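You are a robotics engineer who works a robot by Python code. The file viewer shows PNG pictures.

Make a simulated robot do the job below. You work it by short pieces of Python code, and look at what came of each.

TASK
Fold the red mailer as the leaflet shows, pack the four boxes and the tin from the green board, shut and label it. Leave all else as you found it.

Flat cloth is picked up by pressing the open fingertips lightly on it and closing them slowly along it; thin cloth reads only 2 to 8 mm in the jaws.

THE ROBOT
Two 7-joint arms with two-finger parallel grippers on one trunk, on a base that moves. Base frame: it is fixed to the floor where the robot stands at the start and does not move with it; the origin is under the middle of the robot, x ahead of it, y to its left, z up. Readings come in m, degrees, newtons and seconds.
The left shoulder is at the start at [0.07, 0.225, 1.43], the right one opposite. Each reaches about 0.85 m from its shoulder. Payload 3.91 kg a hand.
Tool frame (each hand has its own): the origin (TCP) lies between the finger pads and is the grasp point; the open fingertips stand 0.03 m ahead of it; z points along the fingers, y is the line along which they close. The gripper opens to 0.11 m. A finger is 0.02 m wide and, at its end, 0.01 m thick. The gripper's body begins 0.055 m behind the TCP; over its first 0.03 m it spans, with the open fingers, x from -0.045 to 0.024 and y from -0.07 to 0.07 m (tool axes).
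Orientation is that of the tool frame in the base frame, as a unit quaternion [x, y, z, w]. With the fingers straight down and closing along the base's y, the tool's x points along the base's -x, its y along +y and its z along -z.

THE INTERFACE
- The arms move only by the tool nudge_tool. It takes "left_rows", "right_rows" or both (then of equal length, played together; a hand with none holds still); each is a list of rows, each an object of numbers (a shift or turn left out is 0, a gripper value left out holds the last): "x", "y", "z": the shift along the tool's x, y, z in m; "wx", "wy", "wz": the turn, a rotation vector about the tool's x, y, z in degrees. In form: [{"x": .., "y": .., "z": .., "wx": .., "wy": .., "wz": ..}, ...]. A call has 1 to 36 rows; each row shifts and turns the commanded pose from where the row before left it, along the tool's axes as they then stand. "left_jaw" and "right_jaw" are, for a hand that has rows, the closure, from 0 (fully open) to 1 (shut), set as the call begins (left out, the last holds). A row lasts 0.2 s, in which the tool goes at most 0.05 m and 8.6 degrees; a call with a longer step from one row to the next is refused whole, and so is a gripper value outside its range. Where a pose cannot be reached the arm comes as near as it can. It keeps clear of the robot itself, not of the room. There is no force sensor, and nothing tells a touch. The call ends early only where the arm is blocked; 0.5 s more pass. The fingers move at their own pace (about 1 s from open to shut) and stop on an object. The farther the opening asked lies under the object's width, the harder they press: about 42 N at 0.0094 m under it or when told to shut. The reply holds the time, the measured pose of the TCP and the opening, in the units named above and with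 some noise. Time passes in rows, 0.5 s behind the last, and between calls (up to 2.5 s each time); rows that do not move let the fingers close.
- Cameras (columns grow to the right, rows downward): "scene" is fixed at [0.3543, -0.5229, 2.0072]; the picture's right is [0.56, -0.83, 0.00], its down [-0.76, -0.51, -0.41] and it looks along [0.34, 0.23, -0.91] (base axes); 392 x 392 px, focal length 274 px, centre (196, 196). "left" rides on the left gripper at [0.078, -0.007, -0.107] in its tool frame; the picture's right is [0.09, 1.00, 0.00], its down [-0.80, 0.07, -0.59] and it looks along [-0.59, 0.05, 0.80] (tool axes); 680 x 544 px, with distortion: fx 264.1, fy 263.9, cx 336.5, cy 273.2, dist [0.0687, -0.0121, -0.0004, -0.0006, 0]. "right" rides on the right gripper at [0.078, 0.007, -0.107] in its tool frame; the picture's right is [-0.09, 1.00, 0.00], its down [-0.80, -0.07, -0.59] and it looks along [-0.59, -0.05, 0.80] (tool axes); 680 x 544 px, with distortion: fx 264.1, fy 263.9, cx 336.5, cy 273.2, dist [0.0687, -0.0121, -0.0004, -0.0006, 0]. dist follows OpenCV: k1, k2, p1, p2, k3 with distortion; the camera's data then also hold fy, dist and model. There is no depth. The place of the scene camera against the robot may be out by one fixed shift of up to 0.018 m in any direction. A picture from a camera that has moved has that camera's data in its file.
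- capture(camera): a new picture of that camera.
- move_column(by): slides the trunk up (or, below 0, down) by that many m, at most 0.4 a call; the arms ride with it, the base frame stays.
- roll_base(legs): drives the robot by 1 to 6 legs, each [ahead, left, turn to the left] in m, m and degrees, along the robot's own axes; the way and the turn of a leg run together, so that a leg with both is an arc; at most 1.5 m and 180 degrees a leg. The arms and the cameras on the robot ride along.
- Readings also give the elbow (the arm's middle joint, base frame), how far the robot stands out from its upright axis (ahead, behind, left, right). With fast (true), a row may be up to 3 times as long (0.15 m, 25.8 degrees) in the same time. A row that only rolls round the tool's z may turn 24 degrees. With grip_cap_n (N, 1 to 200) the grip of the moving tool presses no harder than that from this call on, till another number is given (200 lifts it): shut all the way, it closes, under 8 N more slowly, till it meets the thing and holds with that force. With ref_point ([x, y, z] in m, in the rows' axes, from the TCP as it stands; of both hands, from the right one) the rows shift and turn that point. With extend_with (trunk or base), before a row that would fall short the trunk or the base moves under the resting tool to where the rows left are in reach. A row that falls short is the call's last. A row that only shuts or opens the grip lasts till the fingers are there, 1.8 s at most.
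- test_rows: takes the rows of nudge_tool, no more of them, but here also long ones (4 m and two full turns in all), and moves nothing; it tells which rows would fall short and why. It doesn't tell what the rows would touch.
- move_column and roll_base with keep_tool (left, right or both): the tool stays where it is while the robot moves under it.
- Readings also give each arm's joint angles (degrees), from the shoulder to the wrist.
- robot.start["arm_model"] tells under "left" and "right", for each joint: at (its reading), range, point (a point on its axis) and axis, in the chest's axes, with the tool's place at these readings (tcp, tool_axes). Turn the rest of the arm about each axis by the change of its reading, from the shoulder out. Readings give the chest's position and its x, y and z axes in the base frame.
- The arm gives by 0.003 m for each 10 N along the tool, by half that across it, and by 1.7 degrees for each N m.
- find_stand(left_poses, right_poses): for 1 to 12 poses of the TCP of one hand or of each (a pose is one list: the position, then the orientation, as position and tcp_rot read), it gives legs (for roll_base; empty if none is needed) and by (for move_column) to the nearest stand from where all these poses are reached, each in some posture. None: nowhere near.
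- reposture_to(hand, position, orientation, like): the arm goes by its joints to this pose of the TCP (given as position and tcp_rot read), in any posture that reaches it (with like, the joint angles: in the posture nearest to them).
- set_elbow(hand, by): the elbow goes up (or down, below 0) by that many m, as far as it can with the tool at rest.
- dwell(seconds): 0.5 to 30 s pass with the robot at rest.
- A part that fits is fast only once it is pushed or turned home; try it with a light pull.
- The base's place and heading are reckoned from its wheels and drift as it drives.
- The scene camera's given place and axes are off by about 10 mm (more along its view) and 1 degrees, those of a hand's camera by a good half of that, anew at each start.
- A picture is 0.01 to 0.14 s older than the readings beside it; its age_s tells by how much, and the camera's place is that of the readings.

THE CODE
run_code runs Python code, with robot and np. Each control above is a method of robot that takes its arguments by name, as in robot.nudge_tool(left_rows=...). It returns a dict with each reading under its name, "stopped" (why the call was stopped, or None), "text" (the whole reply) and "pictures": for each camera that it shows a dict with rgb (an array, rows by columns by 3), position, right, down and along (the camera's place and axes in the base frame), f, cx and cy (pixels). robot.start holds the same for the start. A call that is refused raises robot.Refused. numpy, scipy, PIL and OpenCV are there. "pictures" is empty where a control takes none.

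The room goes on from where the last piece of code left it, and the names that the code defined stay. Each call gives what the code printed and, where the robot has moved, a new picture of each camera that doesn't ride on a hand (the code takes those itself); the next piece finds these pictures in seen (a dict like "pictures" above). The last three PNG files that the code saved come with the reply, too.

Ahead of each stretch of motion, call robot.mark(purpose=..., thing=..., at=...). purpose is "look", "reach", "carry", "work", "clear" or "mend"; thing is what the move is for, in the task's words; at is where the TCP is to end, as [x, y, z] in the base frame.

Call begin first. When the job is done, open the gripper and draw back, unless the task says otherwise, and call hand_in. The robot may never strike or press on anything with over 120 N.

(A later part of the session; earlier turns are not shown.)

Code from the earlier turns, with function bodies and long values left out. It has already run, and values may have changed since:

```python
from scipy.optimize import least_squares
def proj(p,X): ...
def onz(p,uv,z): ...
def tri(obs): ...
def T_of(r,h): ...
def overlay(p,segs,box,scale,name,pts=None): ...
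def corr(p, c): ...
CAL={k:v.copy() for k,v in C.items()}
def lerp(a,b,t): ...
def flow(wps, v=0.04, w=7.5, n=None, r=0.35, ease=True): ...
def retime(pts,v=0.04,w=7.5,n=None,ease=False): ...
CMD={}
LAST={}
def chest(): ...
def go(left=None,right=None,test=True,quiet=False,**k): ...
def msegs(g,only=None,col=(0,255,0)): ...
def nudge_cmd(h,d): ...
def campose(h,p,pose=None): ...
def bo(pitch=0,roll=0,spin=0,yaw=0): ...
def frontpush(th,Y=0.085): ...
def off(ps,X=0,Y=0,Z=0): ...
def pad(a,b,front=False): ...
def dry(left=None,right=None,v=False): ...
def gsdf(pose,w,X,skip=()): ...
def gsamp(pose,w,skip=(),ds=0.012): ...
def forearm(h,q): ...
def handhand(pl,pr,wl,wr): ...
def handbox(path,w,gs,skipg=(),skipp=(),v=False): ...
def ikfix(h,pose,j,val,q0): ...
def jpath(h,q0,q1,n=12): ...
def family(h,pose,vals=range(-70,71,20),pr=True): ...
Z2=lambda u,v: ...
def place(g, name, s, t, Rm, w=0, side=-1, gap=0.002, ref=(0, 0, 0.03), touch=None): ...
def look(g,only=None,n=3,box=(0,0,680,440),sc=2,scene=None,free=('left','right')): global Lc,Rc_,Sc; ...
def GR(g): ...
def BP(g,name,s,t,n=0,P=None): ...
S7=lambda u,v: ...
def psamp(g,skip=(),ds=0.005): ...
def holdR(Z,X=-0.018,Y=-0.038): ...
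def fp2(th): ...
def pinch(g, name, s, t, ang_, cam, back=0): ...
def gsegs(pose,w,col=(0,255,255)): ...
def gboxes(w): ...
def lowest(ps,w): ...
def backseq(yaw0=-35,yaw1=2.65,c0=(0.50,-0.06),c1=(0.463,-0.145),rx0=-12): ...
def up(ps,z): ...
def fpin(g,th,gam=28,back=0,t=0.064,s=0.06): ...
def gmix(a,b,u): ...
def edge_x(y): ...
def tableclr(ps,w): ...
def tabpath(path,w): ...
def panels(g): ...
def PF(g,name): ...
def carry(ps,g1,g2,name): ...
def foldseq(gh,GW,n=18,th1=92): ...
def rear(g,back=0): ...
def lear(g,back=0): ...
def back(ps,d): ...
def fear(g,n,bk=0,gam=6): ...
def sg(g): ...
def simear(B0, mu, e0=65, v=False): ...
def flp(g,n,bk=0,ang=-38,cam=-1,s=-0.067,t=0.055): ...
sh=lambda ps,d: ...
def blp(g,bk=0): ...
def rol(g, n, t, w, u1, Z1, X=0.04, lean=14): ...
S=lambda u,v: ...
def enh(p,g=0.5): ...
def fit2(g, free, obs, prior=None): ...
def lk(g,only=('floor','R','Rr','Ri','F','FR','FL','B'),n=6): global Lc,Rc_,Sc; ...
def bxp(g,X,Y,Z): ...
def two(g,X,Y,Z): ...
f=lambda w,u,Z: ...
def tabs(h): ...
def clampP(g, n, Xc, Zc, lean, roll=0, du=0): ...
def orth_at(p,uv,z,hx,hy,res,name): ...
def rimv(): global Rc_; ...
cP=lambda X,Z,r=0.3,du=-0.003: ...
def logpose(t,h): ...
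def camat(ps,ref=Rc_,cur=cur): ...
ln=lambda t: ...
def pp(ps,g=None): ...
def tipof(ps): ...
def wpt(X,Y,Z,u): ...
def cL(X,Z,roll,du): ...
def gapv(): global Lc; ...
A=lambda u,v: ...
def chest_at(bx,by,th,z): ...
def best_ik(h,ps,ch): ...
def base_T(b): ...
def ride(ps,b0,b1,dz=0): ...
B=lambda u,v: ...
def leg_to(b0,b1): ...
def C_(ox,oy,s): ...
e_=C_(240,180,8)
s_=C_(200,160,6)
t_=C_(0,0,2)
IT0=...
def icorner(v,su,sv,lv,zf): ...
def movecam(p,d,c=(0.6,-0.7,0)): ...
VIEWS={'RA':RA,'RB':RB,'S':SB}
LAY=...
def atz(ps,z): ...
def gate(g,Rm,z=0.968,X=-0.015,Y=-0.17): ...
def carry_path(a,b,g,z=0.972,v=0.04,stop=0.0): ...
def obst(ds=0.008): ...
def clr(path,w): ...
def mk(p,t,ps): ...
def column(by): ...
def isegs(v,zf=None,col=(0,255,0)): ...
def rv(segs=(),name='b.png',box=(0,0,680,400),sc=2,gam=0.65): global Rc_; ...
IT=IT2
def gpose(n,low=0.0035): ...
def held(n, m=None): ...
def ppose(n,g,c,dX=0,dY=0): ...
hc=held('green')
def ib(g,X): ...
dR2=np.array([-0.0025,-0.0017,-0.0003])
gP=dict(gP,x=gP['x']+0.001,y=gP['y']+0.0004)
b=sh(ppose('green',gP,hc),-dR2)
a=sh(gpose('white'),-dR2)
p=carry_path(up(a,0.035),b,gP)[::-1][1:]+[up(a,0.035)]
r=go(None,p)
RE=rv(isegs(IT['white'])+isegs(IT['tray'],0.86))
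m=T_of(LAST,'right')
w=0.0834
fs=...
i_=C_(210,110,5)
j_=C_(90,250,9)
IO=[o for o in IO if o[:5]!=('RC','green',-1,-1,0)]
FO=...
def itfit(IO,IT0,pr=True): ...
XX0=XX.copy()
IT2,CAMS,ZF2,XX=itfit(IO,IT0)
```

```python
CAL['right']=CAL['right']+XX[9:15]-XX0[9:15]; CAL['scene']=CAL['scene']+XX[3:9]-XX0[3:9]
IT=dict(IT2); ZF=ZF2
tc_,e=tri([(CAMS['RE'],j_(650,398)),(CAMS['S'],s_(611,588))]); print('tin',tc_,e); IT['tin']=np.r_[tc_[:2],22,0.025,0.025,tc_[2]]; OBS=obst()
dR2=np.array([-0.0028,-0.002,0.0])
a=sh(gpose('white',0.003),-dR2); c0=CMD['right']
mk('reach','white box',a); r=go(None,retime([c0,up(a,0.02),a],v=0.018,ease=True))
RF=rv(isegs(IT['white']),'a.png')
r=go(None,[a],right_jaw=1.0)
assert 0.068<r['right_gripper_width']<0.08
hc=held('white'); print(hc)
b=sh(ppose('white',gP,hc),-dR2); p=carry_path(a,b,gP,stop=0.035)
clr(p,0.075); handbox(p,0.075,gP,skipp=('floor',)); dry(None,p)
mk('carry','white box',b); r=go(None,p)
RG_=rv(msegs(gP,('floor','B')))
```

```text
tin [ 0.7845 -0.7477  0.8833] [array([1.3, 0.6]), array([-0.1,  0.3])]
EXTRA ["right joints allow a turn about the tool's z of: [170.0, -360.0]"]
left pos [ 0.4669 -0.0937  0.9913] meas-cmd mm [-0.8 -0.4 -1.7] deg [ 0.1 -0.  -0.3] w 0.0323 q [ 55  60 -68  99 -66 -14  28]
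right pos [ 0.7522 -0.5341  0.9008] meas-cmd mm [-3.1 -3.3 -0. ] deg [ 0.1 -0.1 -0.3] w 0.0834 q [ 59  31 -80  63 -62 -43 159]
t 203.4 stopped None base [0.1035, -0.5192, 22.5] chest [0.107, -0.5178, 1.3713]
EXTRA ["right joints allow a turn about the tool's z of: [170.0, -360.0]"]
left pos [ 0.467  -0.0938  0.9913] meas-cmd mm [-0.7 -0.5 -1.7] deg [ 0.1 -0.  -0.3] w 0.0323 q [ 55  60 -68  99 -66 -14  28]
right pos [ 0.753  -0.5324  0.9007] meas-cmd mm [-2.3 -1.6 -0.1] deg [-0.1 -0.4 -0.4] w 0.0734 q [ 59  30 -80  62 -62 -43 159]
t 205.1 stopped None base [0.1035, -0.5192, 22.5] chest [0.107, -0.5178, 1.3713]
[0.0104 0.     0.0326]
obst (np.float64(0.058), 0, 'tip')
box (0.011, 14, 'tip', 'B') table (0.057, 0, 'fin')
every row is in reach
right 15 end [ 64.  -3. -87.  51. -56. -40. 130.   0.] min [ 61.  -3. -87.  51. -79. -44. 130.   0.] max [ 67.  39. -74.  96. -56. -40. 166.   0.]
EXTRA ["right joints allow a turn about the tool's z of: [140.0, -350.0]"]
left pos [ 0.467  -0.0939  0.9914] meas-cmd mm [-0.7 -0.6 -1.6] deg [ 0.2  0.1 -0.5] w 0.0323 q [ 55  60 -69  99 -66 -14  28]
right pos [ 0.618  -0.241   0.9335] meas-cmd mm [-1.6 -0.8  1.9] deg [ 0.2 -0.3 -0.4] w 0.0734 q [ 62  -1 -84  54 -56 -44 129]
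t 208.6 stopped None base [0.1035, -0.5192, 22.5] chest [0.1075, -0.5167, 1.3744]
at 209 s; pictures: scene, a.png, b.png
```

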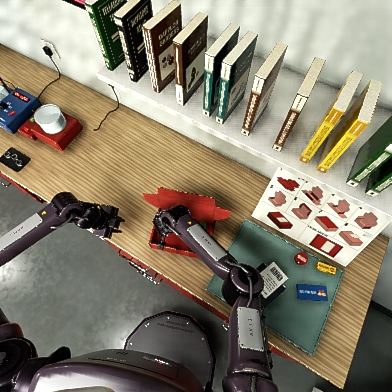

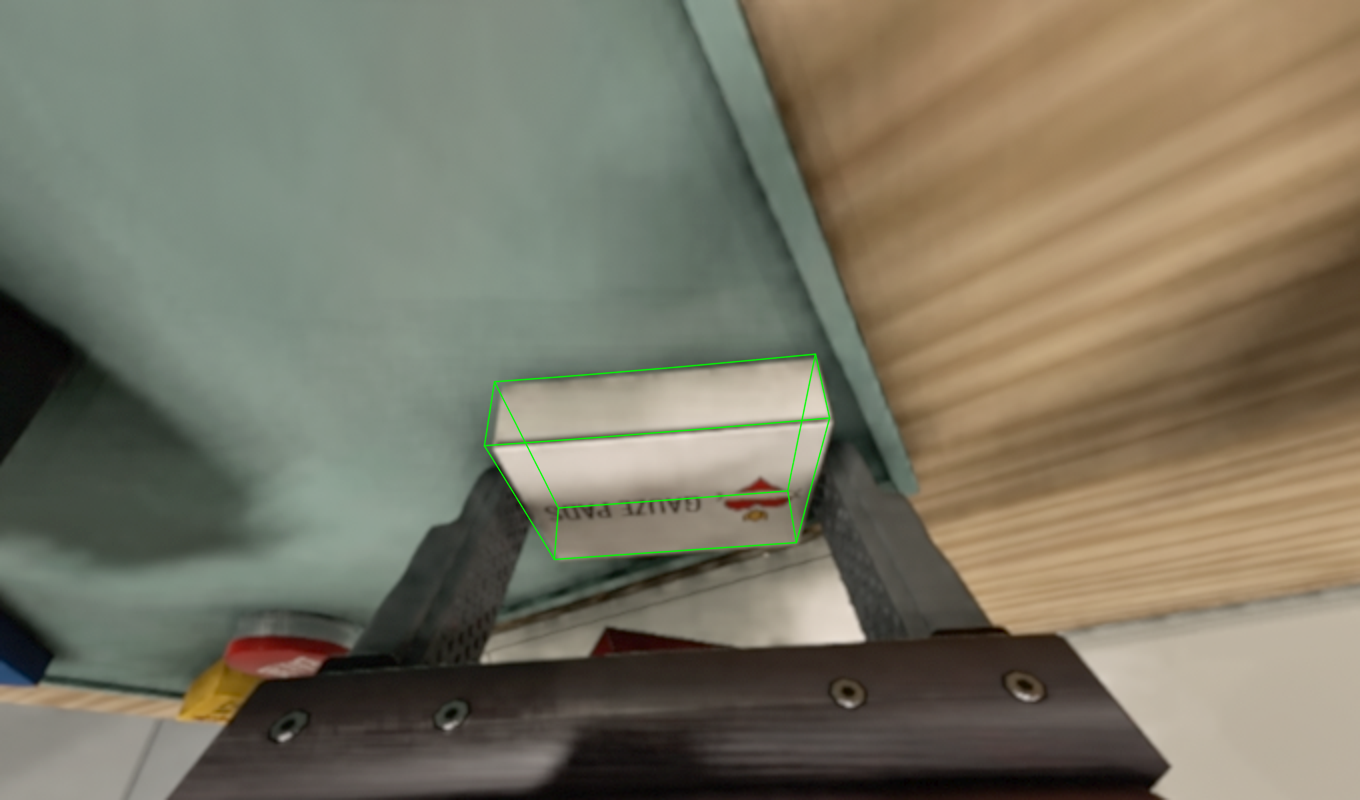

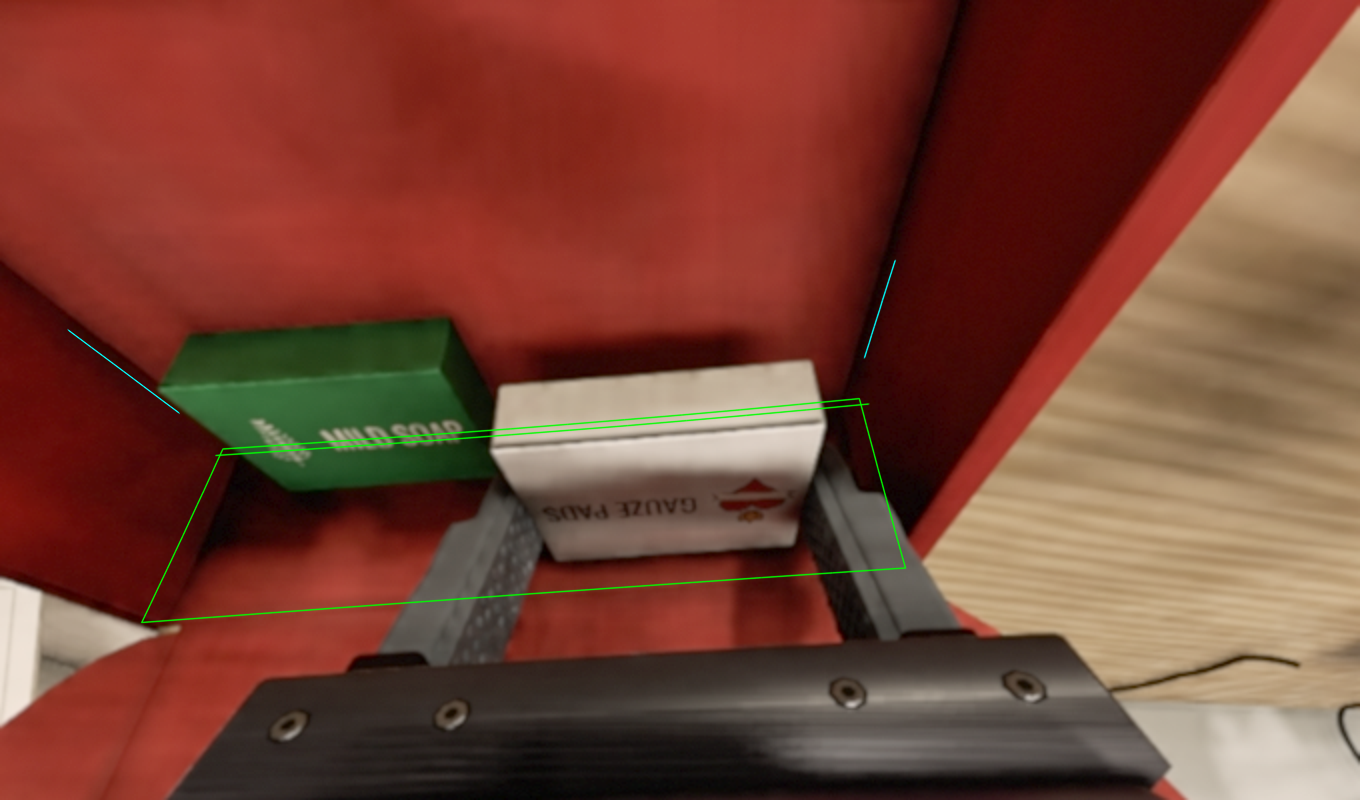

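```python
print('green foot',ib(gP,onz(RG_,[t_(190,336),t_(450,318)],0.8625)),'walls',ib(gP,onz(RG_,[t_(0,258),t_(150,378),t_(960,0),t_(860,340)],0.8625)))
def setdown(n,b,wopen,thing):
    mk('carry',thing,b); r=go(None,retime([CMD['right'],up(b,0.018),b],v=0.018,ease=True))
    r=go(None,[b],right_jaw=1-wopen/0.11,quiet=True); print('open',r['right_gripper_width'])
b=sh(b,(-0.0005,-0.0005,-0.0012))
setdown('white',b,0.083,'white box')
a=sh(gpose('yellow',0.003),-dR2); p=carry_path(up(a,0.035),b,gP)[::-1][1:]+[up(a,0.035)]
clr(p,0.084); handbox(p,0.084,gP,skipp=('floor',)); dry(None,p)
mk('reach','yellow box',a); r=go(None,p)
def tsegs(v,zf=None):
    zf=ZF if zf is None else zf; t=np.linspace(0,2*np.pi,25); S=[]
    for z in (zf,v[5]):
        P_=np.c_[v[0]+v[3]*np.cos(t),v[1]+v[3]*np.sin(t),np.full(25,z)]; S+=[(P_[i],P_[i+1]) for i in range(24)]
    return S
RH=rv(isegs(IT['yellow'])+isegs(IT['blue'])+tsegs(IT['tin']))
```

```text
green foot [[ 0.0287 -0.0836 -0.0005]
 [ 0.0286 -0.0103 -0.0005]] walls [[ 0.0046 -0.1067 -0.0005]
 [ 0.0422 -0.1078 -0.0005]
 [-0.0239  0.1091 -0.0005]
 [ 0.0495  0.1093 -0.0005]]
EXTRA ["right joints allow a turn about the tool's z of: [130.0, -350.0]"]
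left pos [ 0.4667 -0.0931  0.9911] meas-cmd mm [-1.   0.2 -1.9] deg [ 0.2 -0.1 -0.2] w 0.0323 q [ 55  60 -69  99 -66 -14  28]
right pos [ 0.6176 -0.2418  0.8951] meas-cmd mm [-1.5 -1.1 -0.3] deg [ 0.4 -0.3 -0.3] w 0.0734 q [ 59  -3 -86  48 -49 -42 124]
t 209.6 stopped None base [0.1035, -0.5192, 22.5] chest [0.1067, -0.5155, 1.3732]
EXTRA ["right joints allow a turn about the tool's z of: [130.0, -350.0]"]
open 0.0835
obst (np.float64(0.035), 11, 'tip')
box (0.008, 0, 'fin', 'Lr') table (0.044, 0, 'fin')
every row is in reach
right 21 end [ 52.  67. -71.  59. -50.  -3.  87.   0.] min [ 52.  -3. -85.  48. -73. -47.  87.   0.] max [ 64.  74. -68. 103. -50.  -3. 139.   0.]
EXTRA ["right joints allow a turn about the tool's z of: [90.0, -280.0]"]
left pos [ 0.4668 -0.0944  0.9922] meas-cmd mm [-0.9 -1.1 -0.8] deg [ 0.2  0.  -0.3] w 0.0323 q [ 55  60 -68  98 -66 -14  28]
right pos [ 0.7944 -0.846   0.9332] meas-cmd mm [-3.9 -1.9 -2.9] deg [ 0.3 -0.4  0.2] w 0.0835 q [ 53  69 -75  63 -48  -2  90]
t 216.1 stopped None base [0.1035, -0.5192, 22.5] chest [0.1065, -0.5194, 1.3718]
at 216 s; pictures: scene, b.png
```

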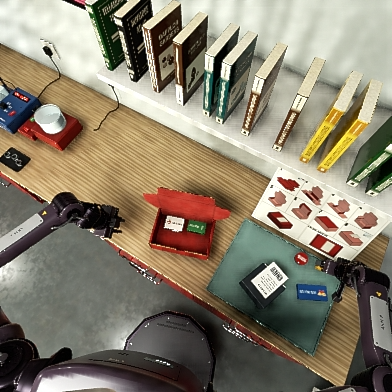

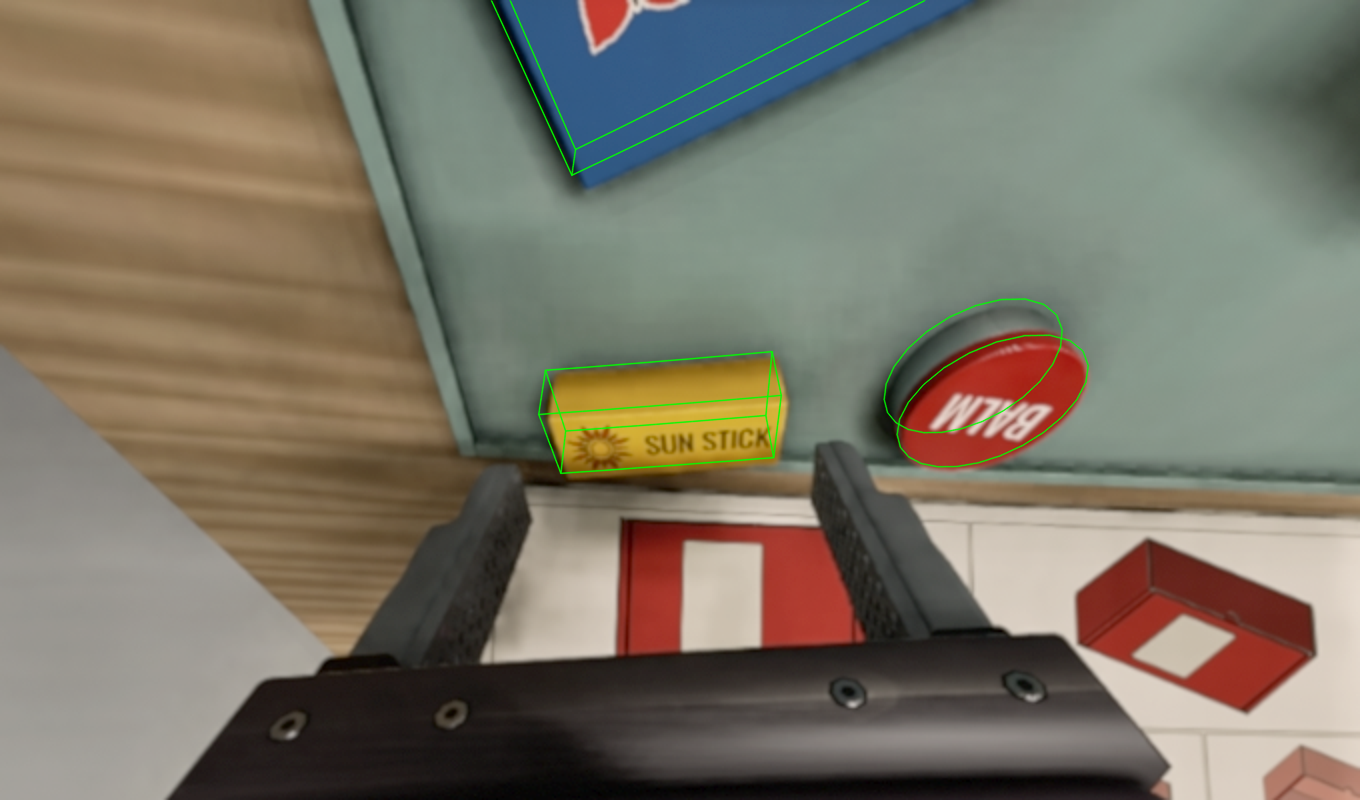

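```python
overlay(enh(RH,0.8),[],(230,230,680,400),3,'s.png')
c=onz(RH,[t_(548,421),t_(787,403),t_(779,464),t_(568,479)],0.8865); print(c[:,:2],c.mean(0),IT['yellow'])
IT['yellow']=np.r_[c.mean(0)[:2],IT['yellow'][2:]]
dRy=np.array([-0.0035,-0.002,-0.0022])
a=sh(gpose('yellow',0.003),-dRy); c0=CMD['right']
mk('reach','yellow box',a); r=go(None,retime([c0,up(a,0.02),a],v=0.018,ease=True))
RF=rv(isegs(IT['yellow']),'a.png')
r=go(None,[a],right_jaw=1.0)
assert 0.064<r['right_gripper_width']<0.076
hc=held('yellow'); print(hc)
LAY['yellow']=(0,18,0.0,0.0095,-0.053,0)
b=sh(ppose('yellow',gP,hc),-dR2); p=carry_path(a,b,gP,stop=0.035)
clr(p,0.071); handbox(p,0.071,gP,skipp=('floor',)); dry(None,p)
mk('carry','yellow box',b); r=go(None,p)
RG_=rv(msegs(gP,('floor','B')))
```

```text
[[ 0.8027 -0.8783]
 [ 0.7867 -0.81  ]
 [ 0.8116 -0.8039]
 [ 0.8277 -0.8726]] [ 0.8072 -0.8412  0.8865] [ 0.8045 -0.8439 13.4668  0.0126  0.0351  0.8865]
EXTRA ["right joints allow a turn about the tool's z of: [350.0, -290.0]"]
left pos [ 0.4666 -0.0945  0.9924] meas-cmd mm [-1.1 -1.2 -0.6] deg [ 0.2  0.1 -0.3] w 0.0323 q [ 55  60 -68  98 -66 -14  28]
right pos [ 0.7986 -0.8438  0.9027] meas-cmd mm [-3.1 -2.4 -0.6] deg [ 0.2 -0.4  0.1] w 0.0835 q [ 51  65 -76  57 -45  -1  88]
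t 217.2 stopped None base [0.1035, -0.5192, 22.5] chest [0.1063, -0.5194, 1.3718]
EXTRA ["right joints allow a turn about the tool's z of: [350.0, -290.0]"]
left pos [ 0.467  -0.0943  0.9922] meas-cmd mm [-0.7 -1.  -0.8] deg [ 0.2  0.1 -0.3] w 0.0323 q [ 55  60 -68  98 -66 -14  28]
right pos [ 0.7984 -0.8438  0.9026] meas-cmd mm [-3.3 -2.4 -0.7] deg [ 0.4 -0.5  0.1] w 0.0692 q [ 51  65 -76  57 -45  -1  88]
t 219.1 stopped None base [0.1035, -0.5192, 22.5] chest [0.1068, -0.5193, 1.3718]
[0.0028 0.     0.037 ]
obst (np.float64(0.036), 8, 'tip')
box (0.01, 17, 'fin', 'Rr') table (0.06, 0, 'fin')
every row is in reach
right 18 end [ 61.  17. -82.  73. -66. -40. 134.   0.] min [ 54.  17. -82.  58. -77. -40.  88.   0.] max [ 64.  73. -72.  99. -49.  -2. 141.   0.]
EXTRA ["right joints allow a turn about the tool's z of: [180.0, -350.0]"]
left pos [ 0.4652 -0.0943  0.9923] meas-cmd mm [-2.5 -1.  -0.7] deg [-0.   0.  -0.2] w 0.0323 q [ 55  60 -68  99 -66 -14  28]
right pos [ 0.6174 -0.3493  0.9336] meas-cmd mm [-3.1 -0.9  0.1] deg [ 0.2 -0.1 -0.5] w 0.0692 q [ 60  18 -81  75 -66 -41 135]
t 223.8 stopped None base [0.1035, -0.5192, 22.5] chest [0.1071, -0.5168, 1.3728]
at 224 s; pictures: scene, s.png, a.png, b.png
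```

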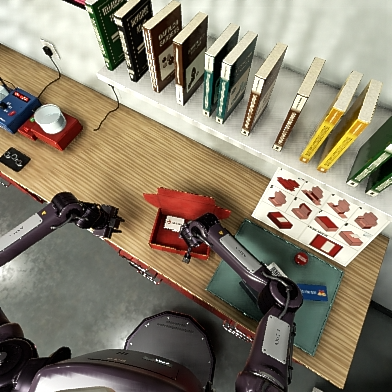

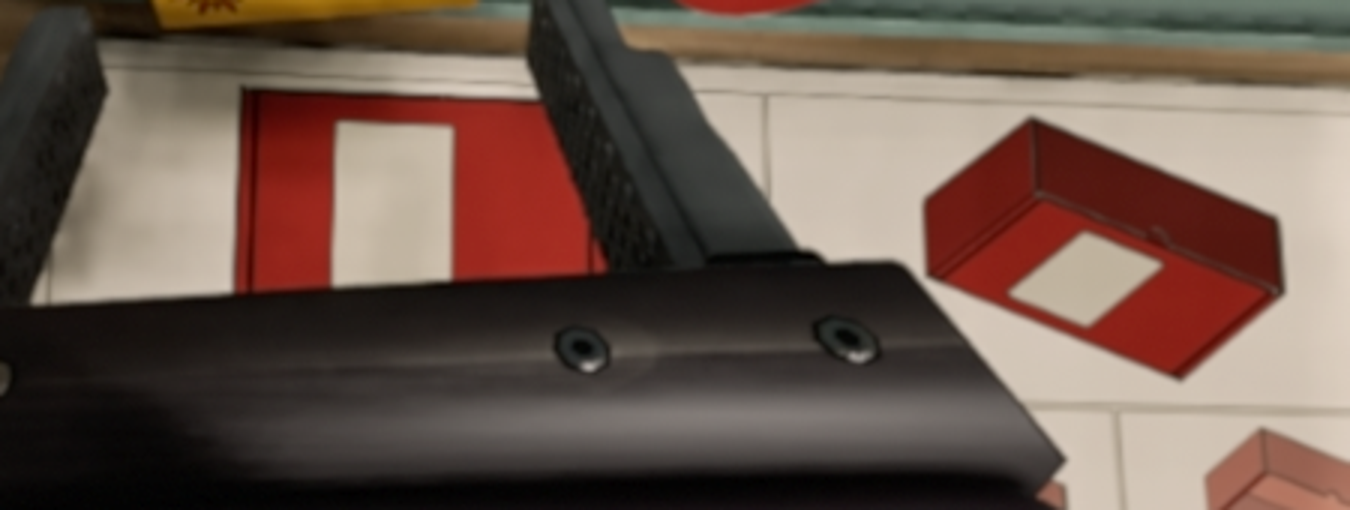

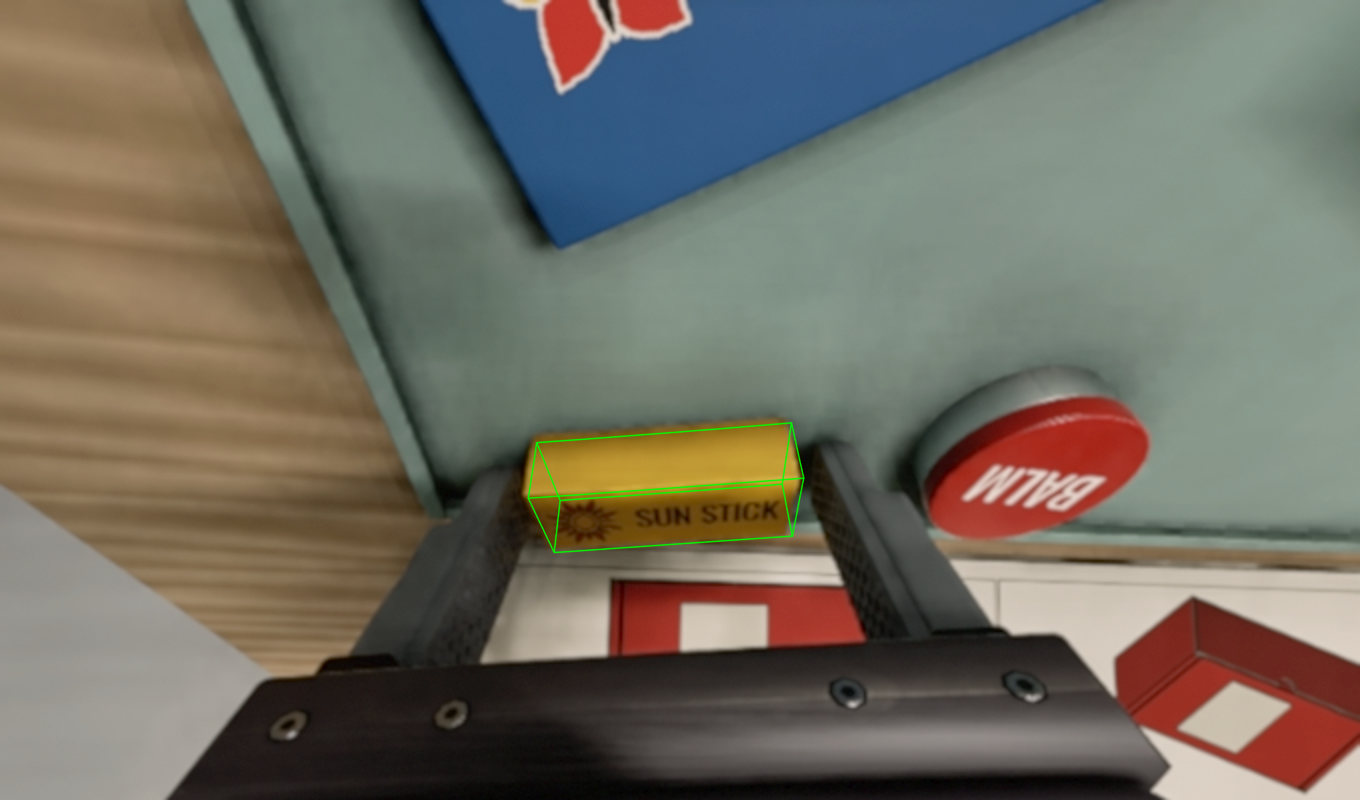

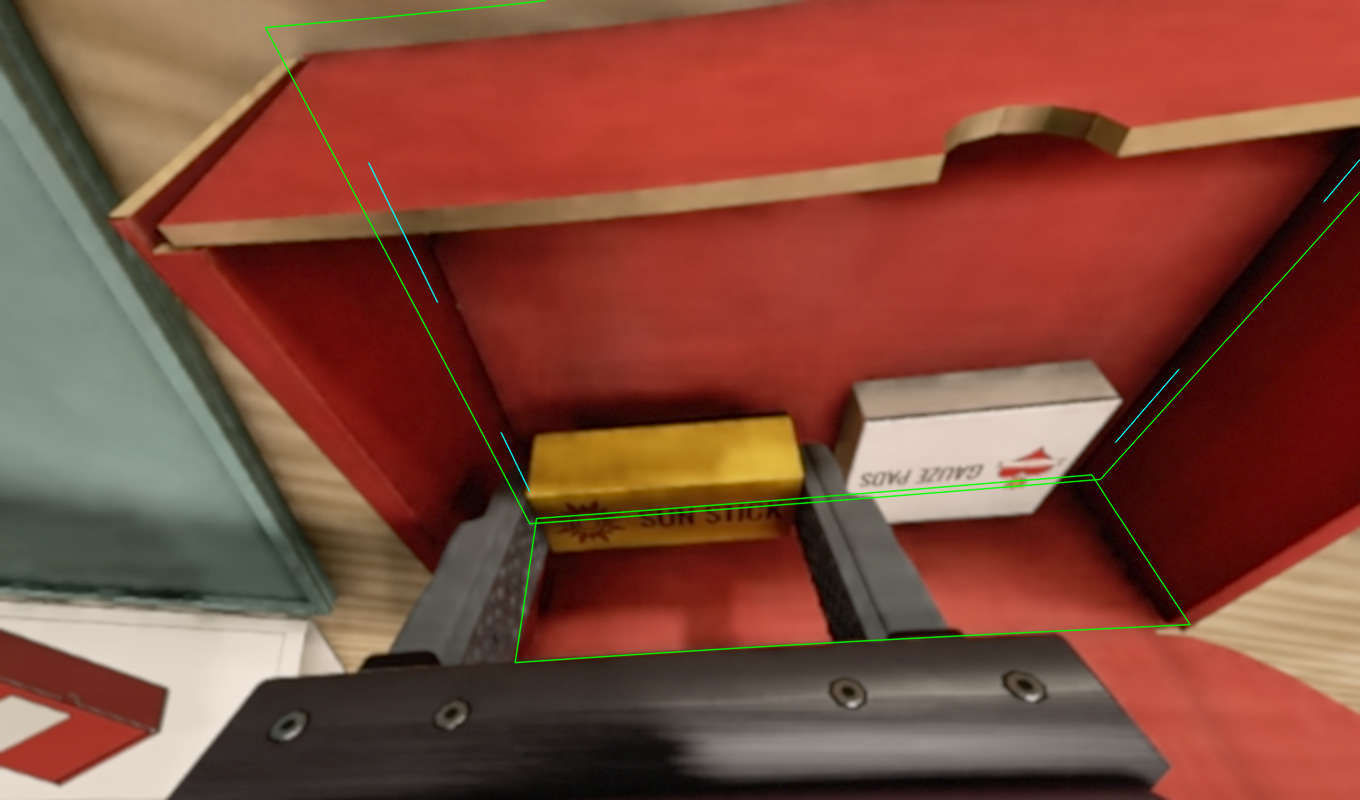

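```python
RI=RG_
print('white foot',ib(gP,onz(RI,[t_(855,382),t_(1092,360)],0.8625)))
setdown('yellow',b,0.0755,'yellow box')
IT['tin'][5]=0.885; IT['tin'][:2]+=[0.0005,0.0005]
LAY['tin']=(0,12,0.0,-0.036,-0.057,0)
a=sh(gpose('tin',0.003),-np.array([-0.003,-0.002,-0.001])); p=carry_path(up(a,0.035),b,gP)[::-1][1:]+[up(a,0.035)]
clr(p,0.076); handbox(p,0.076,gP,skipp=('floor',)); dry(None,p)
mk('reach','tin',a); r=go(None,p)
RJ=rv(isegs(IT['blue'])+tsegs(IT['tin']))
```

```text
white foot [[ 0.0161  0.0105 -0.0005]
 [ 0.0172  0.0833 -0.0005]]
EXTRA ["right joints allow a turn about the tool's z of: [170.0, -340.0]"]
left pos [ 0.4652 -0.0942  0.9923] meas-cmd mm [-2.5 -0.9 -0.7] deg [ 0.2  0.  -0.3] w 0.0323 q [ 55  60 -68  99 -66 -14  28]
right pos [ 0.617  -0.3495  0.8988] meas-cmd mm [-3.5 -1.1  0.3] deg [ 0.1 -0.1 -0.4] w 0.0692 q [ 58  17 -84  71 -60 -40 130]
t 224.7 stopped None base [0.1035, -0.5192, 22.5] chest [0.107, -0.5165, 1.3728]
EXTRA ["right joints allow a turn about the tool's z of: [170.0, -340.0]"]
open 0.0754
obst (np.float64(0.044), 9, 'tip')
box (0.008, 0, 'fin', 'Rr') table (0.048, 0, 'fin')
every row is in reach
right 16 end [ 57.  59. -72.  63. -60.  -9.  88.   0.] min [ 57.  17. -83.  63. -77. -40.  88.   0.] max [ 63.  64. -69.  96. -60.  -9. 140.   0.]
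EXTRA ["right joints allow a turn about the tool's z of: [90.0, -290.0]"]
left pos [ 0.4664 -0.0956  0.9925] meas-cmd mm [-1.3 -2.3 -0.5] deg [ 0.3  0.1 -0.3] w 0.0323 q [ 55  60 -68  99 -66 -14  28]
right pos [ 0.7789 -0.7487  0.9348] meas-cmd mm [-3.3 -1.1 -2.1] deg [ 0.2 -0.3 -0.3] w 0.0754 q [ 58  61 -75  66 -58  -8  91]
t 229.9 stopped None base [0.1035, -0.5192, 22.5] chest [0.1087, -0.5195, 1.3706]
at 230 s; pictures: scene, b.png
```

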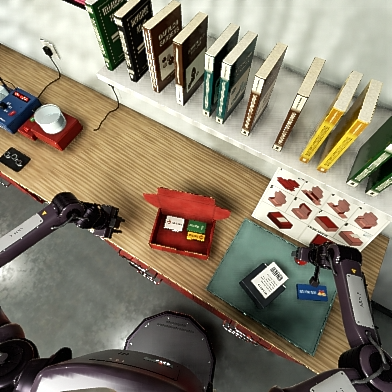

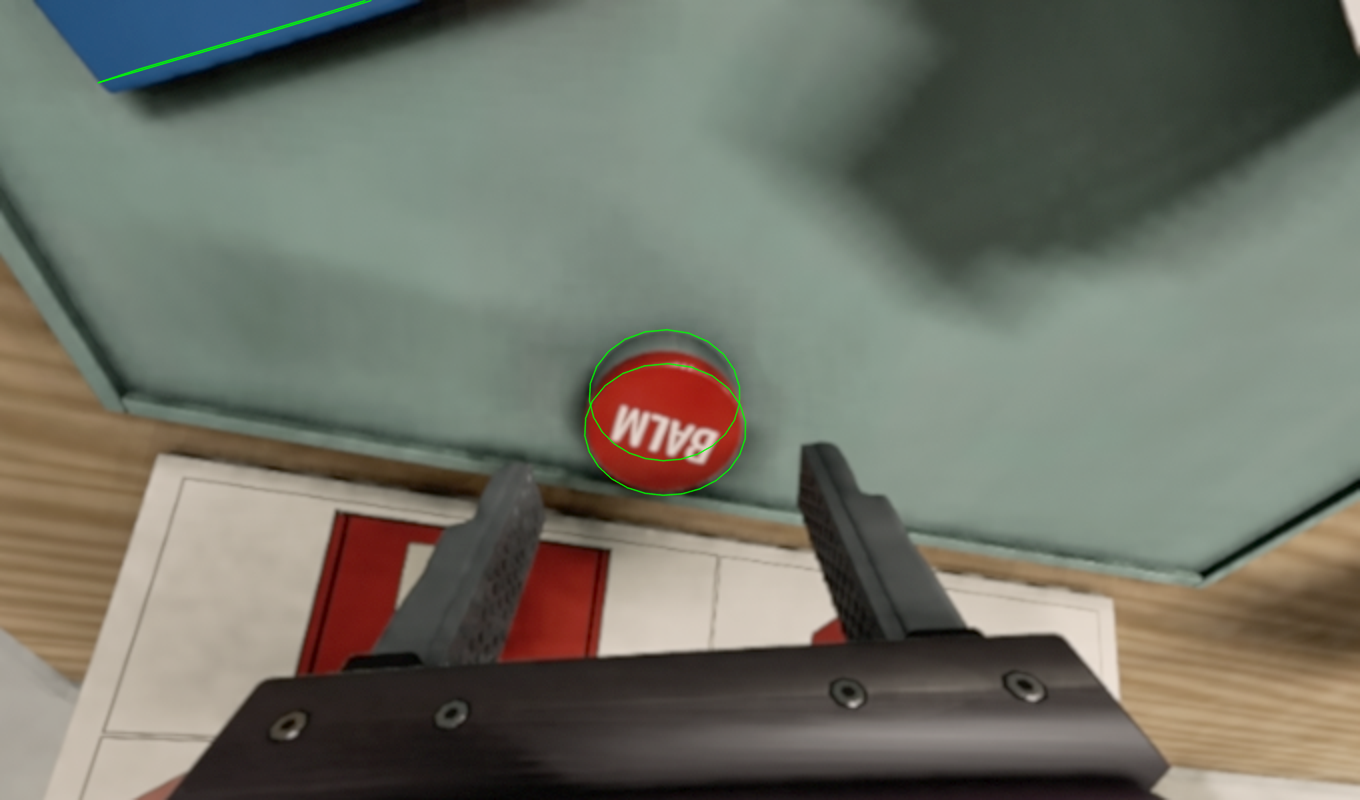

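```python
c0=CMD['right']
mk('reach','tin',a); r=go(None,retime([c0,up(a,0.02),a],v=0.018,ease=True),quiet=True)
r=go(None,[a],right_jaw=1.0)
assert 0.044<r['right_gripper_width']<0.055
hc=held('tin'); print(hc)
b=sh(ppose('tin',gP,hc),-np.array([-0.003,-0.0012,0.0002])); p=carry_path(a,b,gP,stop=0.035)
clr(p,0.05); handbox(p,0.05,gP,skipp=('floor',)); dry(None,p)
mk('carry','tin',b); r=go(None,p)
RK=rv(msegs(gP,('floor','B','F')))
```

```text
EXTRA ["right joints allow a turn about the tool's z of: [350.0, -290.0]"]
EXTRA ["right joints allow a turn about the tool's z of: [350.0, -290.0]"]
left pos [ 0.4664 -0.0956  0.9925] meas-cmd mm [-1.3 -2.3 -0.5] deg [ 0.2  0.  -0.3] w 0.0323 q [ 55  60 -68  99 -66 -14  28]
right pos [ 0.7792 -0.7491  0.8996] meas-cmd mm [-3.  -1.5 -2.3] deg [ 0.2 -0.2 -0.3] w 0.048 q [ 56  58 -78  61 -54  -7  89]
t 233.6 stopped None base [0.1035, -0.5192, 22.5] chest [0.1088, -0.5195, 1.371]
[0.0011 0.     0.0335]
obst (np.float64(0.045), 5, 'tip')
box (0.016, 14, 'fin', 'Rr') table (0.061, 0, 'fin')
every row is in reach
right 15 end [ 61.  19. -84.  78. -73. -36. 142.   0.] min [ 59.  19. -84.  63. -81. -36.  90.   0.] max [ 66.  64. -74.  92. -57.  -7. 148.   0.]
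EXTRA ["right joints allow a turn about the tool's z of: [200.0, -350.0]"]
left pos [ 0.4659 -0.094   0.9918] meas-cmd mm [-1.8 -0.7 -1.2] deg [ 0.2  0.1 -0.5] w 0.0323 q [ 55  60 -68  99 -66 -14  28]
right pos [ 0.5815 -0.3713  0.9306] meas-cmd mm [-1.2 -2.3  0.3] deg [ 0.1 -0.3 -0.5] w 0.048 q [ 66  20 -92  81 -69 -31 147]
t 237.7 stopped None base [0.1035, -0.5192, 22.5] chest [0.1078, -0.5173, 1.3721]
at 238 s; pictures: scene, b.png
```

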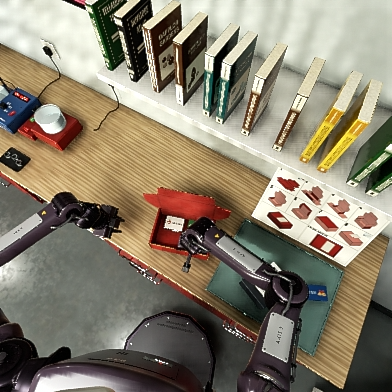

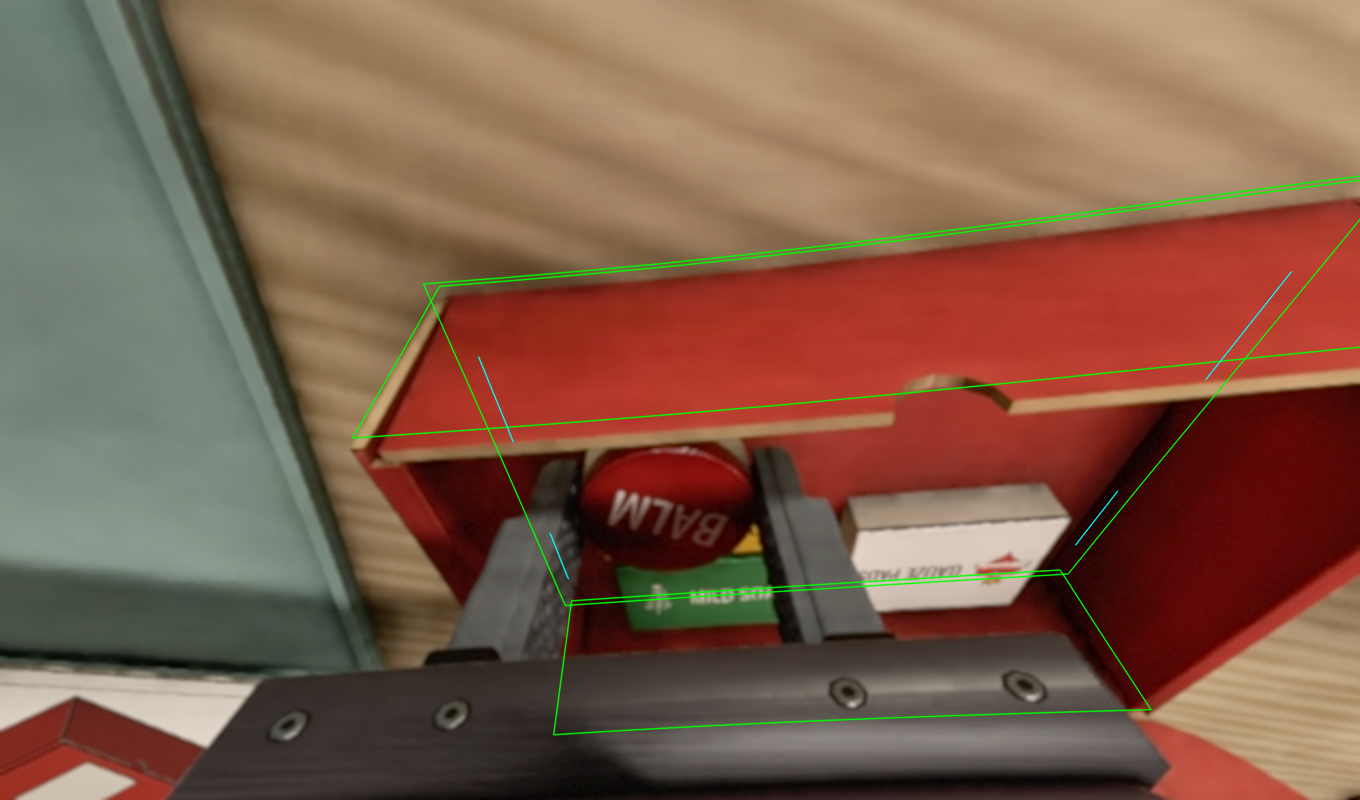

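```python
for nm,u1,u2 in (('R out',(158,230),(378,453)),('R in',(175,247),(385,463)),('nR out',(944,152),(895,412)),('nR in',(938,182),(893,425)),('nL out',(1130,127),(1012,401)),('nL in',(1120,157),(1010,414)),('side top',(110,216),(352,447)),('foot',(308,54),(447,296)),('Lrim back',(1186,627),(1146,714)),('notch bottom',(1040,105),(952,375))):
    X,e=tri([(RI,t_(*u1)),(RK,t_(*u2))]); print(nm,ib(gP,X),e)
print('foot line',ib(gP,onz(RK,[t_(447,296),t_(900,252),t_(1355,198)],0.8605)),ib(gP,onz(RI,[t_(308,54),t_(780,3)],0.8605)))
print('tin now',ib(gP,T_of(LAST,'right')[0]+T_of(LAST,'right')[1]@hc))
```

```text
R out [[-0.0724 -0.1121  0.0646]] [array([-0.,  0.]), array([ 0., -0.])]
R in [[-0.0706 -0.1113  0.0654]] [array([-0.4,  0.4]), array([ 0.3, -0.2])]
nR out [[-0.0728 -0.0107  0.0651]] [array([ 1.7, -0.1]), array([-1.1, -0.1])]
nR in [[-0.0694 -0.0101  0.0647]] [array([ 1.5, -0. ]), array([-1. , -0.1])]
nL out [[-0.0723  0.0107  0.0645]] [array([1.2, 0.1]), array([-0.7, -0.2])]
nL in [[-0.069   0.0118  0.0641]] [array([1.2, 0.1]), array([-0.8, -0.2])]
side top [[-0.0745 -0.116   0.0649]] [array([ 0.2, -0.1]), array([-0.1,  0.1])]
foot [[-0.0731 -0.1145 -0.0022]] [array([-0.3,  0.2]), array([ 0.2, -0.1])]
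Lrim back [[0.0674 0.1062 0.0701]] [array([0.3, 0.4]), array([-0.3, -0.4])]
notch bottom [[-0.0723  0.0039  0.0545]] [array([-0.9, -0. ]), array([0.6, 0.1])]
foot line [[-0.0729 -0.1148 -0.0025]
 [-0.0727  0.0093 -0.0025]
 [-0.0716  0.1163 -0.0025]] [[-0.0731 -0.1145 -0.0025]
 [-0.0729 -0.0219 -0.0025]]
tin now [[-0.0346 -0.0587  0.0347]]
at 238 s; pictures: none, as the robot has not moved
```

```python
cq=bxp(gP,0.0043,0.0005,0); gQ=dict(gP,x=cq[0],y=cq[1],z=0.8625,b=0.0743,bo=0.0785,bi=0.069,Hf=0.0645,Hb=0.066,H=0.0655,hi=0.064,a=0.1168,ae=0.1135,al=0.1045,dl=0.1455)
setdown('tin',sh(b,(-0.001,0.0008,0)),0.062,'tin')
b=CMD['right']
IT['blue'][:2]+=[0.002,0.002]
LAY['blue']=(90,18,0.0,-0.0245,0.043,90)
a=sh(gpose('blue',0.003),-np.array([-0.003,-0.0017,-0.0015]))
A=atz(a,0.965); B=atz(b,0.955); G_=gate(gP,lerp(b,a,0.28)[1],0.975,X=-0.03,Y=-0.2)
p=flow([b,B,G_,A,up(a,0.04)],v=0.04,w=7.5,r=0.3)
clr(p,0.062); handbox(p,0.062,gQ,skipp=('floor',)); dry(None,p)
mk('reach','blue box',a); r=go(None,p)
RL=rv(isegs(IT['blue']))
```

```text
EXTRA ["right joints allow a turn about the tool's z of: [180.0, -350.0]"]
left pos [ 0.4659 -0.0938  0.9918] meas-cmd mm [-1.8 -0.5 -1.2] deg [ 0.2  0.1 -0.5] w 0.0323 q [ 55  60 -68  99 -66 -14  28]
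right pos [ 0.5814 -0.3696  0.8957] meas-cmd mm [-0.3 -1.4  0.4] deg [ 0.1 -0.3 -0.5] w 0.048 q [ 63  18 -94  76 -64 -32 143]
t 238.6 stopped None base [0.1035, -0.5192, 22.5] chest [0.1077, -0.5172, 1.3721]
EXTRA ["right joints allow a turn about the tool's z of: [180.0, -350.0]"]
open 0.0624
obst (np.float64(0.027), 11, 'tip')
box (0.009, 0, 'fin', 'Rr') table (0.054, 0, 'fin')
every row is in reach
right 17 end [  72.   66. -102.   54.  -68.   27.  -18.    0.] min [  65.   18. -102.   54.  -76.  -31.  -18.    0.] max [ 77.  75. -87. 101. -61.  27. 149.   0.]
EXTRA ["right joints allow a turn about the tool's z of: [200.0, -170.0]"]
left pos [ 0.4661 -0.0954  0.9923] meas-cmd mm [-1.6 -2.1 -0.7] deg [ 0.3  0.1 -0.4] w 0.0323 q [ 55  60 -68  98 -66 -14  28]
right pos [ 0.6991 -0.844   0.9406] meas-cmd mm [-2.  -1.8 -2. ] deg [ 0.  -0.  -0.1] w 0.0624 q [  71   67 -100   56  -68   26  -17]
t 244.0 stopped None base [0.1035, -0.5192, 22.5] chest [0.109, -0.5202, 1.3727]
at 244 s; pictures: scene, b.png
```

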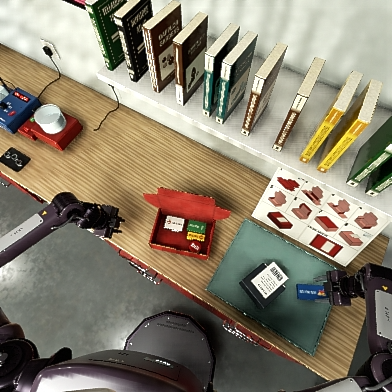

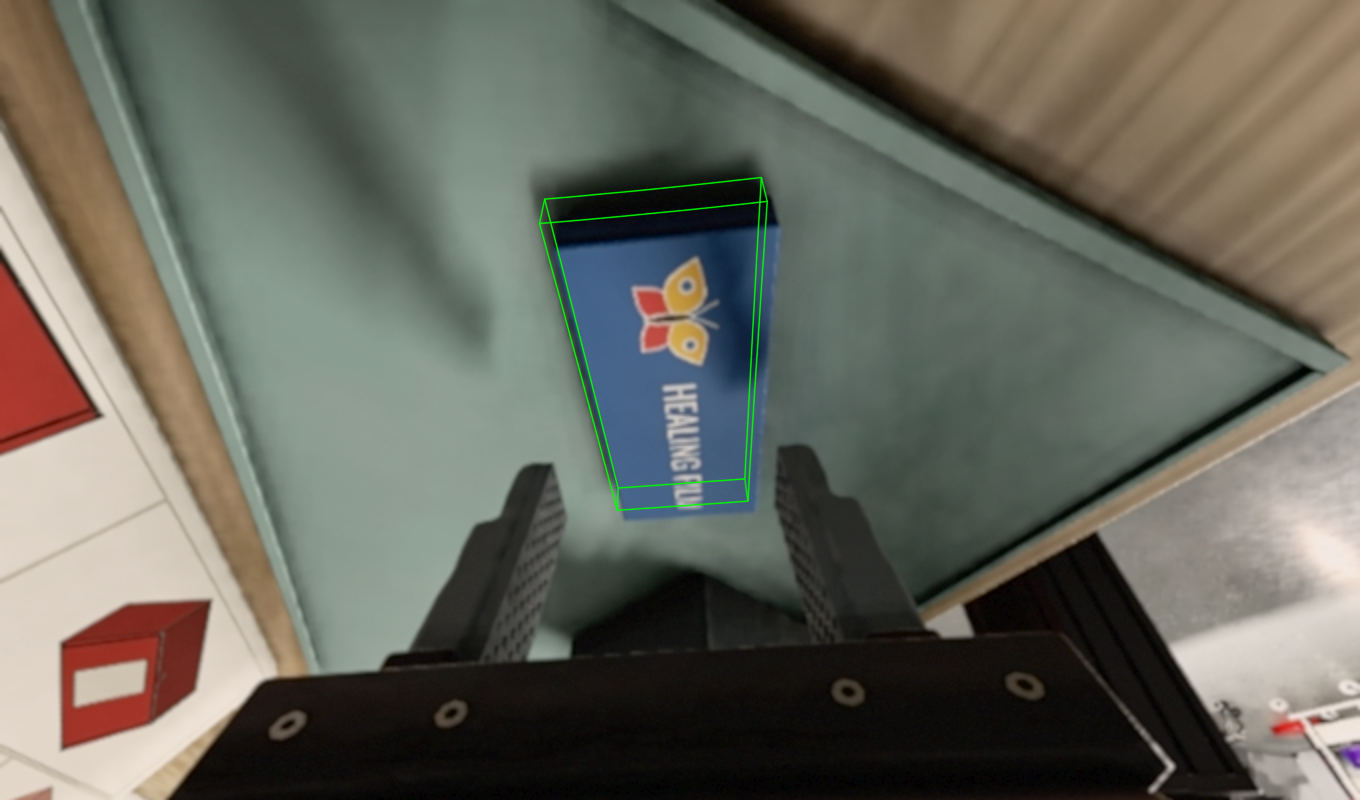

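```python
L4_=[(779,225),(557,246),(623,520),(755,513)]  # (-u,-v),(+u,-v),(+u,+v),(-u,+v)
for nm,o in (('-u-v',[(RL,t_(779,225)),(CAMS['RB'],e_(113,610))]),('+u-v',[(RL,t_(557,246)),(RH,t_(587,189)),(RJ,t_(113,93))]),('+u+v',[(RL,t_(623,520)),(CAMS['RB'],e_(832,373))]),('-u+v',[(RL,t_(755,513)),(CAMS['RB'],e_(557,128))])):
    print(nm,*tri(o))
for z in (0.879,0.882):
    c=onz(RL,[t_(*u) for u in L4_],z); print(z,c.mean(0),[round(np.linalg.norm(c[i]-c[(i+1)%4]),4) for i in range(4)],np.degrees(np.arctan2(*(c[2]+c[3]-c[0]-c[1])[[1,0]]))-90)
print(IT['blue'])
```

```text
-u-v [ 0.6934 -0.8957  0.8843] [array([ 1.2, -0.5]), array([0.5, 0.2])]
+u-v [ 0.7407 -0.8682  0.883 ] [array([-4. , -0.3]), array([ 0.8, -4. ]), array([-4. , -2.6])]
+u+v [ 0.6863 -0.7768  0.8835] [array([ 1.4, -0.6]), array([0.8, 0.7])]
-u+v [ 0.6399 -0.8027  0.8845] [array([ 1. , -0.3]), array([0.7, 0.4])]
0.879 [ 0.6879 -0.8317  0.879 ] [np.float64(0.0541), np.float64(0.1107), np.float64(0.0557), np.float64(0.112)] 29.40219518273544
0.882 [ 0.6892 -0.834   0.882 ] [np.float64(0.053), np.float64(0.1082), np.float64(0.0545), np.float64(0.1096)] 29.40219518273544
[ 0.6935 -0.8358 29.7026  0.0269  0.0545  0.8788]
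at 244 s; pictures: none, as the robot has not moved
```

```python
IT['blue']=np.array([0.6897,-0.8348,29.4,0.0266,0.054,0.883])
a=sh(gpose('blue',0.003),-np.array([-0.002,-0.0018,-0.0018])); c0=CMD['right']
mk('reach','blue box',a); r=go(None,retime([c0,up(a,0.022),a],v=0.018,ease=True),right_jaw=1-0.07/0.11,quiet=True)
RF=rv(isegs(IT['blue']),'a.png')
r=go(None,[a],right_jaw=1.0)
assert 0.048<r['right_gripper_width']<0.058
hc=held('blue'); print(hc)
b=sh(ppose('blue',gP,hc),-np.array([-0.0015,-0.0012,0.0002]))
A=atz(a,0.972); B=atz(b,0.955); G_=gate(gP,lerp(a,b,0.85)[1],0.972,X=-0.025,Y=-0.17)
p=flow([a,A,G_,B,up(b,0.035)],v=0.04,w=7.5,r=0.3)
clr(p,0.054); handbox(p,0.054,gQ,skipp=('floor',)); dry(None,p)
def item_clr(p,hc,half):
    Q=np.array([[x,y,0] for x in np.linspace(-half[0],half[0],9) for y in (-half[1],half[1])]); X,N=psamp(gQ,('floor',)); X=np.vstack([X,OBS]); o=[]
    for i,ps in enumerate(p):
        c=ps[0]+ps[1]@hc; y=ps[1][:,1]; x=np.cross(y,[0,0,1]); W_=c+Q[:,:1]*x+Q[:,1:2]*y; o.append((round(np.linalg.norm(W_[:,None]-X[None],axis=2).min(),3),i))
    print('item',min(o))
item_clr(p,hc,(0.055,0.027))
mk('carry','blue box',b); r=go(None,p)
RM=rv(msegs(gQ,('floor','B','F')))
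```

```text
EXTRA ["right joints allow a turn about the tool's z of: [210.0, -180.0]"]
EXTRA ["right joints allow a turn about the tool's z of: [210.0, -180.0]"]
left pos [ 0.4659 -0.0952  0.9923] meas-cmd mm [-1.8 -1.9 -0.7] deg [ 0.2  0.  -0.3] w 0.0323 q [ 55  60 -68  98 -66 -14  28]
right pos [ 0.6927 -0.8426  0.9026] meas-cmd mm [-3.6 -1.5 -0.3] deg [ 0.  -0.1 -0.1] w 0.0541 q [  65   64 -100   52  -62   28  -17]
t 247.4 stopped None base [0.1035, -0.5192, 22.5] chest [0.1087, -0.5201, 1.3727]
[0.0032 0.     0.0367]
obst (np.float64(0.029), 5, 'tip')
box (0.005, 18, 'fin', 'F') table (0.061, 0, 'fin')
every row is in reach
right 19 end [ 69.   8. -94.  61. -60.  -3.  50.   0.] min [  68.    8. -100.   54.  -74.   -4.  -17.    0.] max [ 76.  72. -89.  88. -60.  27.  53.   0.]
item (np.float64(0.014), 17)
EXTRA ["right joints allow a turn about the tool's z of: [170.0, -260.0]"]
left pos [ 0.465  -0.0946  0.9907] meas-cmd mm [-2.7 -1.3 -2.3] deg [ 0.2  0.  -0.3] w 0.0323 q [ 55  60 -68  99 -66 -14  28]
right pos [ 0.5617 -0.2807  0.9334] meas-cmd mm [-1.  -3.2  0.2] deg [ 0.  -0.3 -0.2] w 0.0541 q [ 70  10 -94  65 -60  -4  51]
t 252.4 stopped None base [0.1035, -0.5192, 22.5] chest [0.1072, -0.5168, 1.3706]
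at 252 s; pictures: scene, a.png, b.png
```

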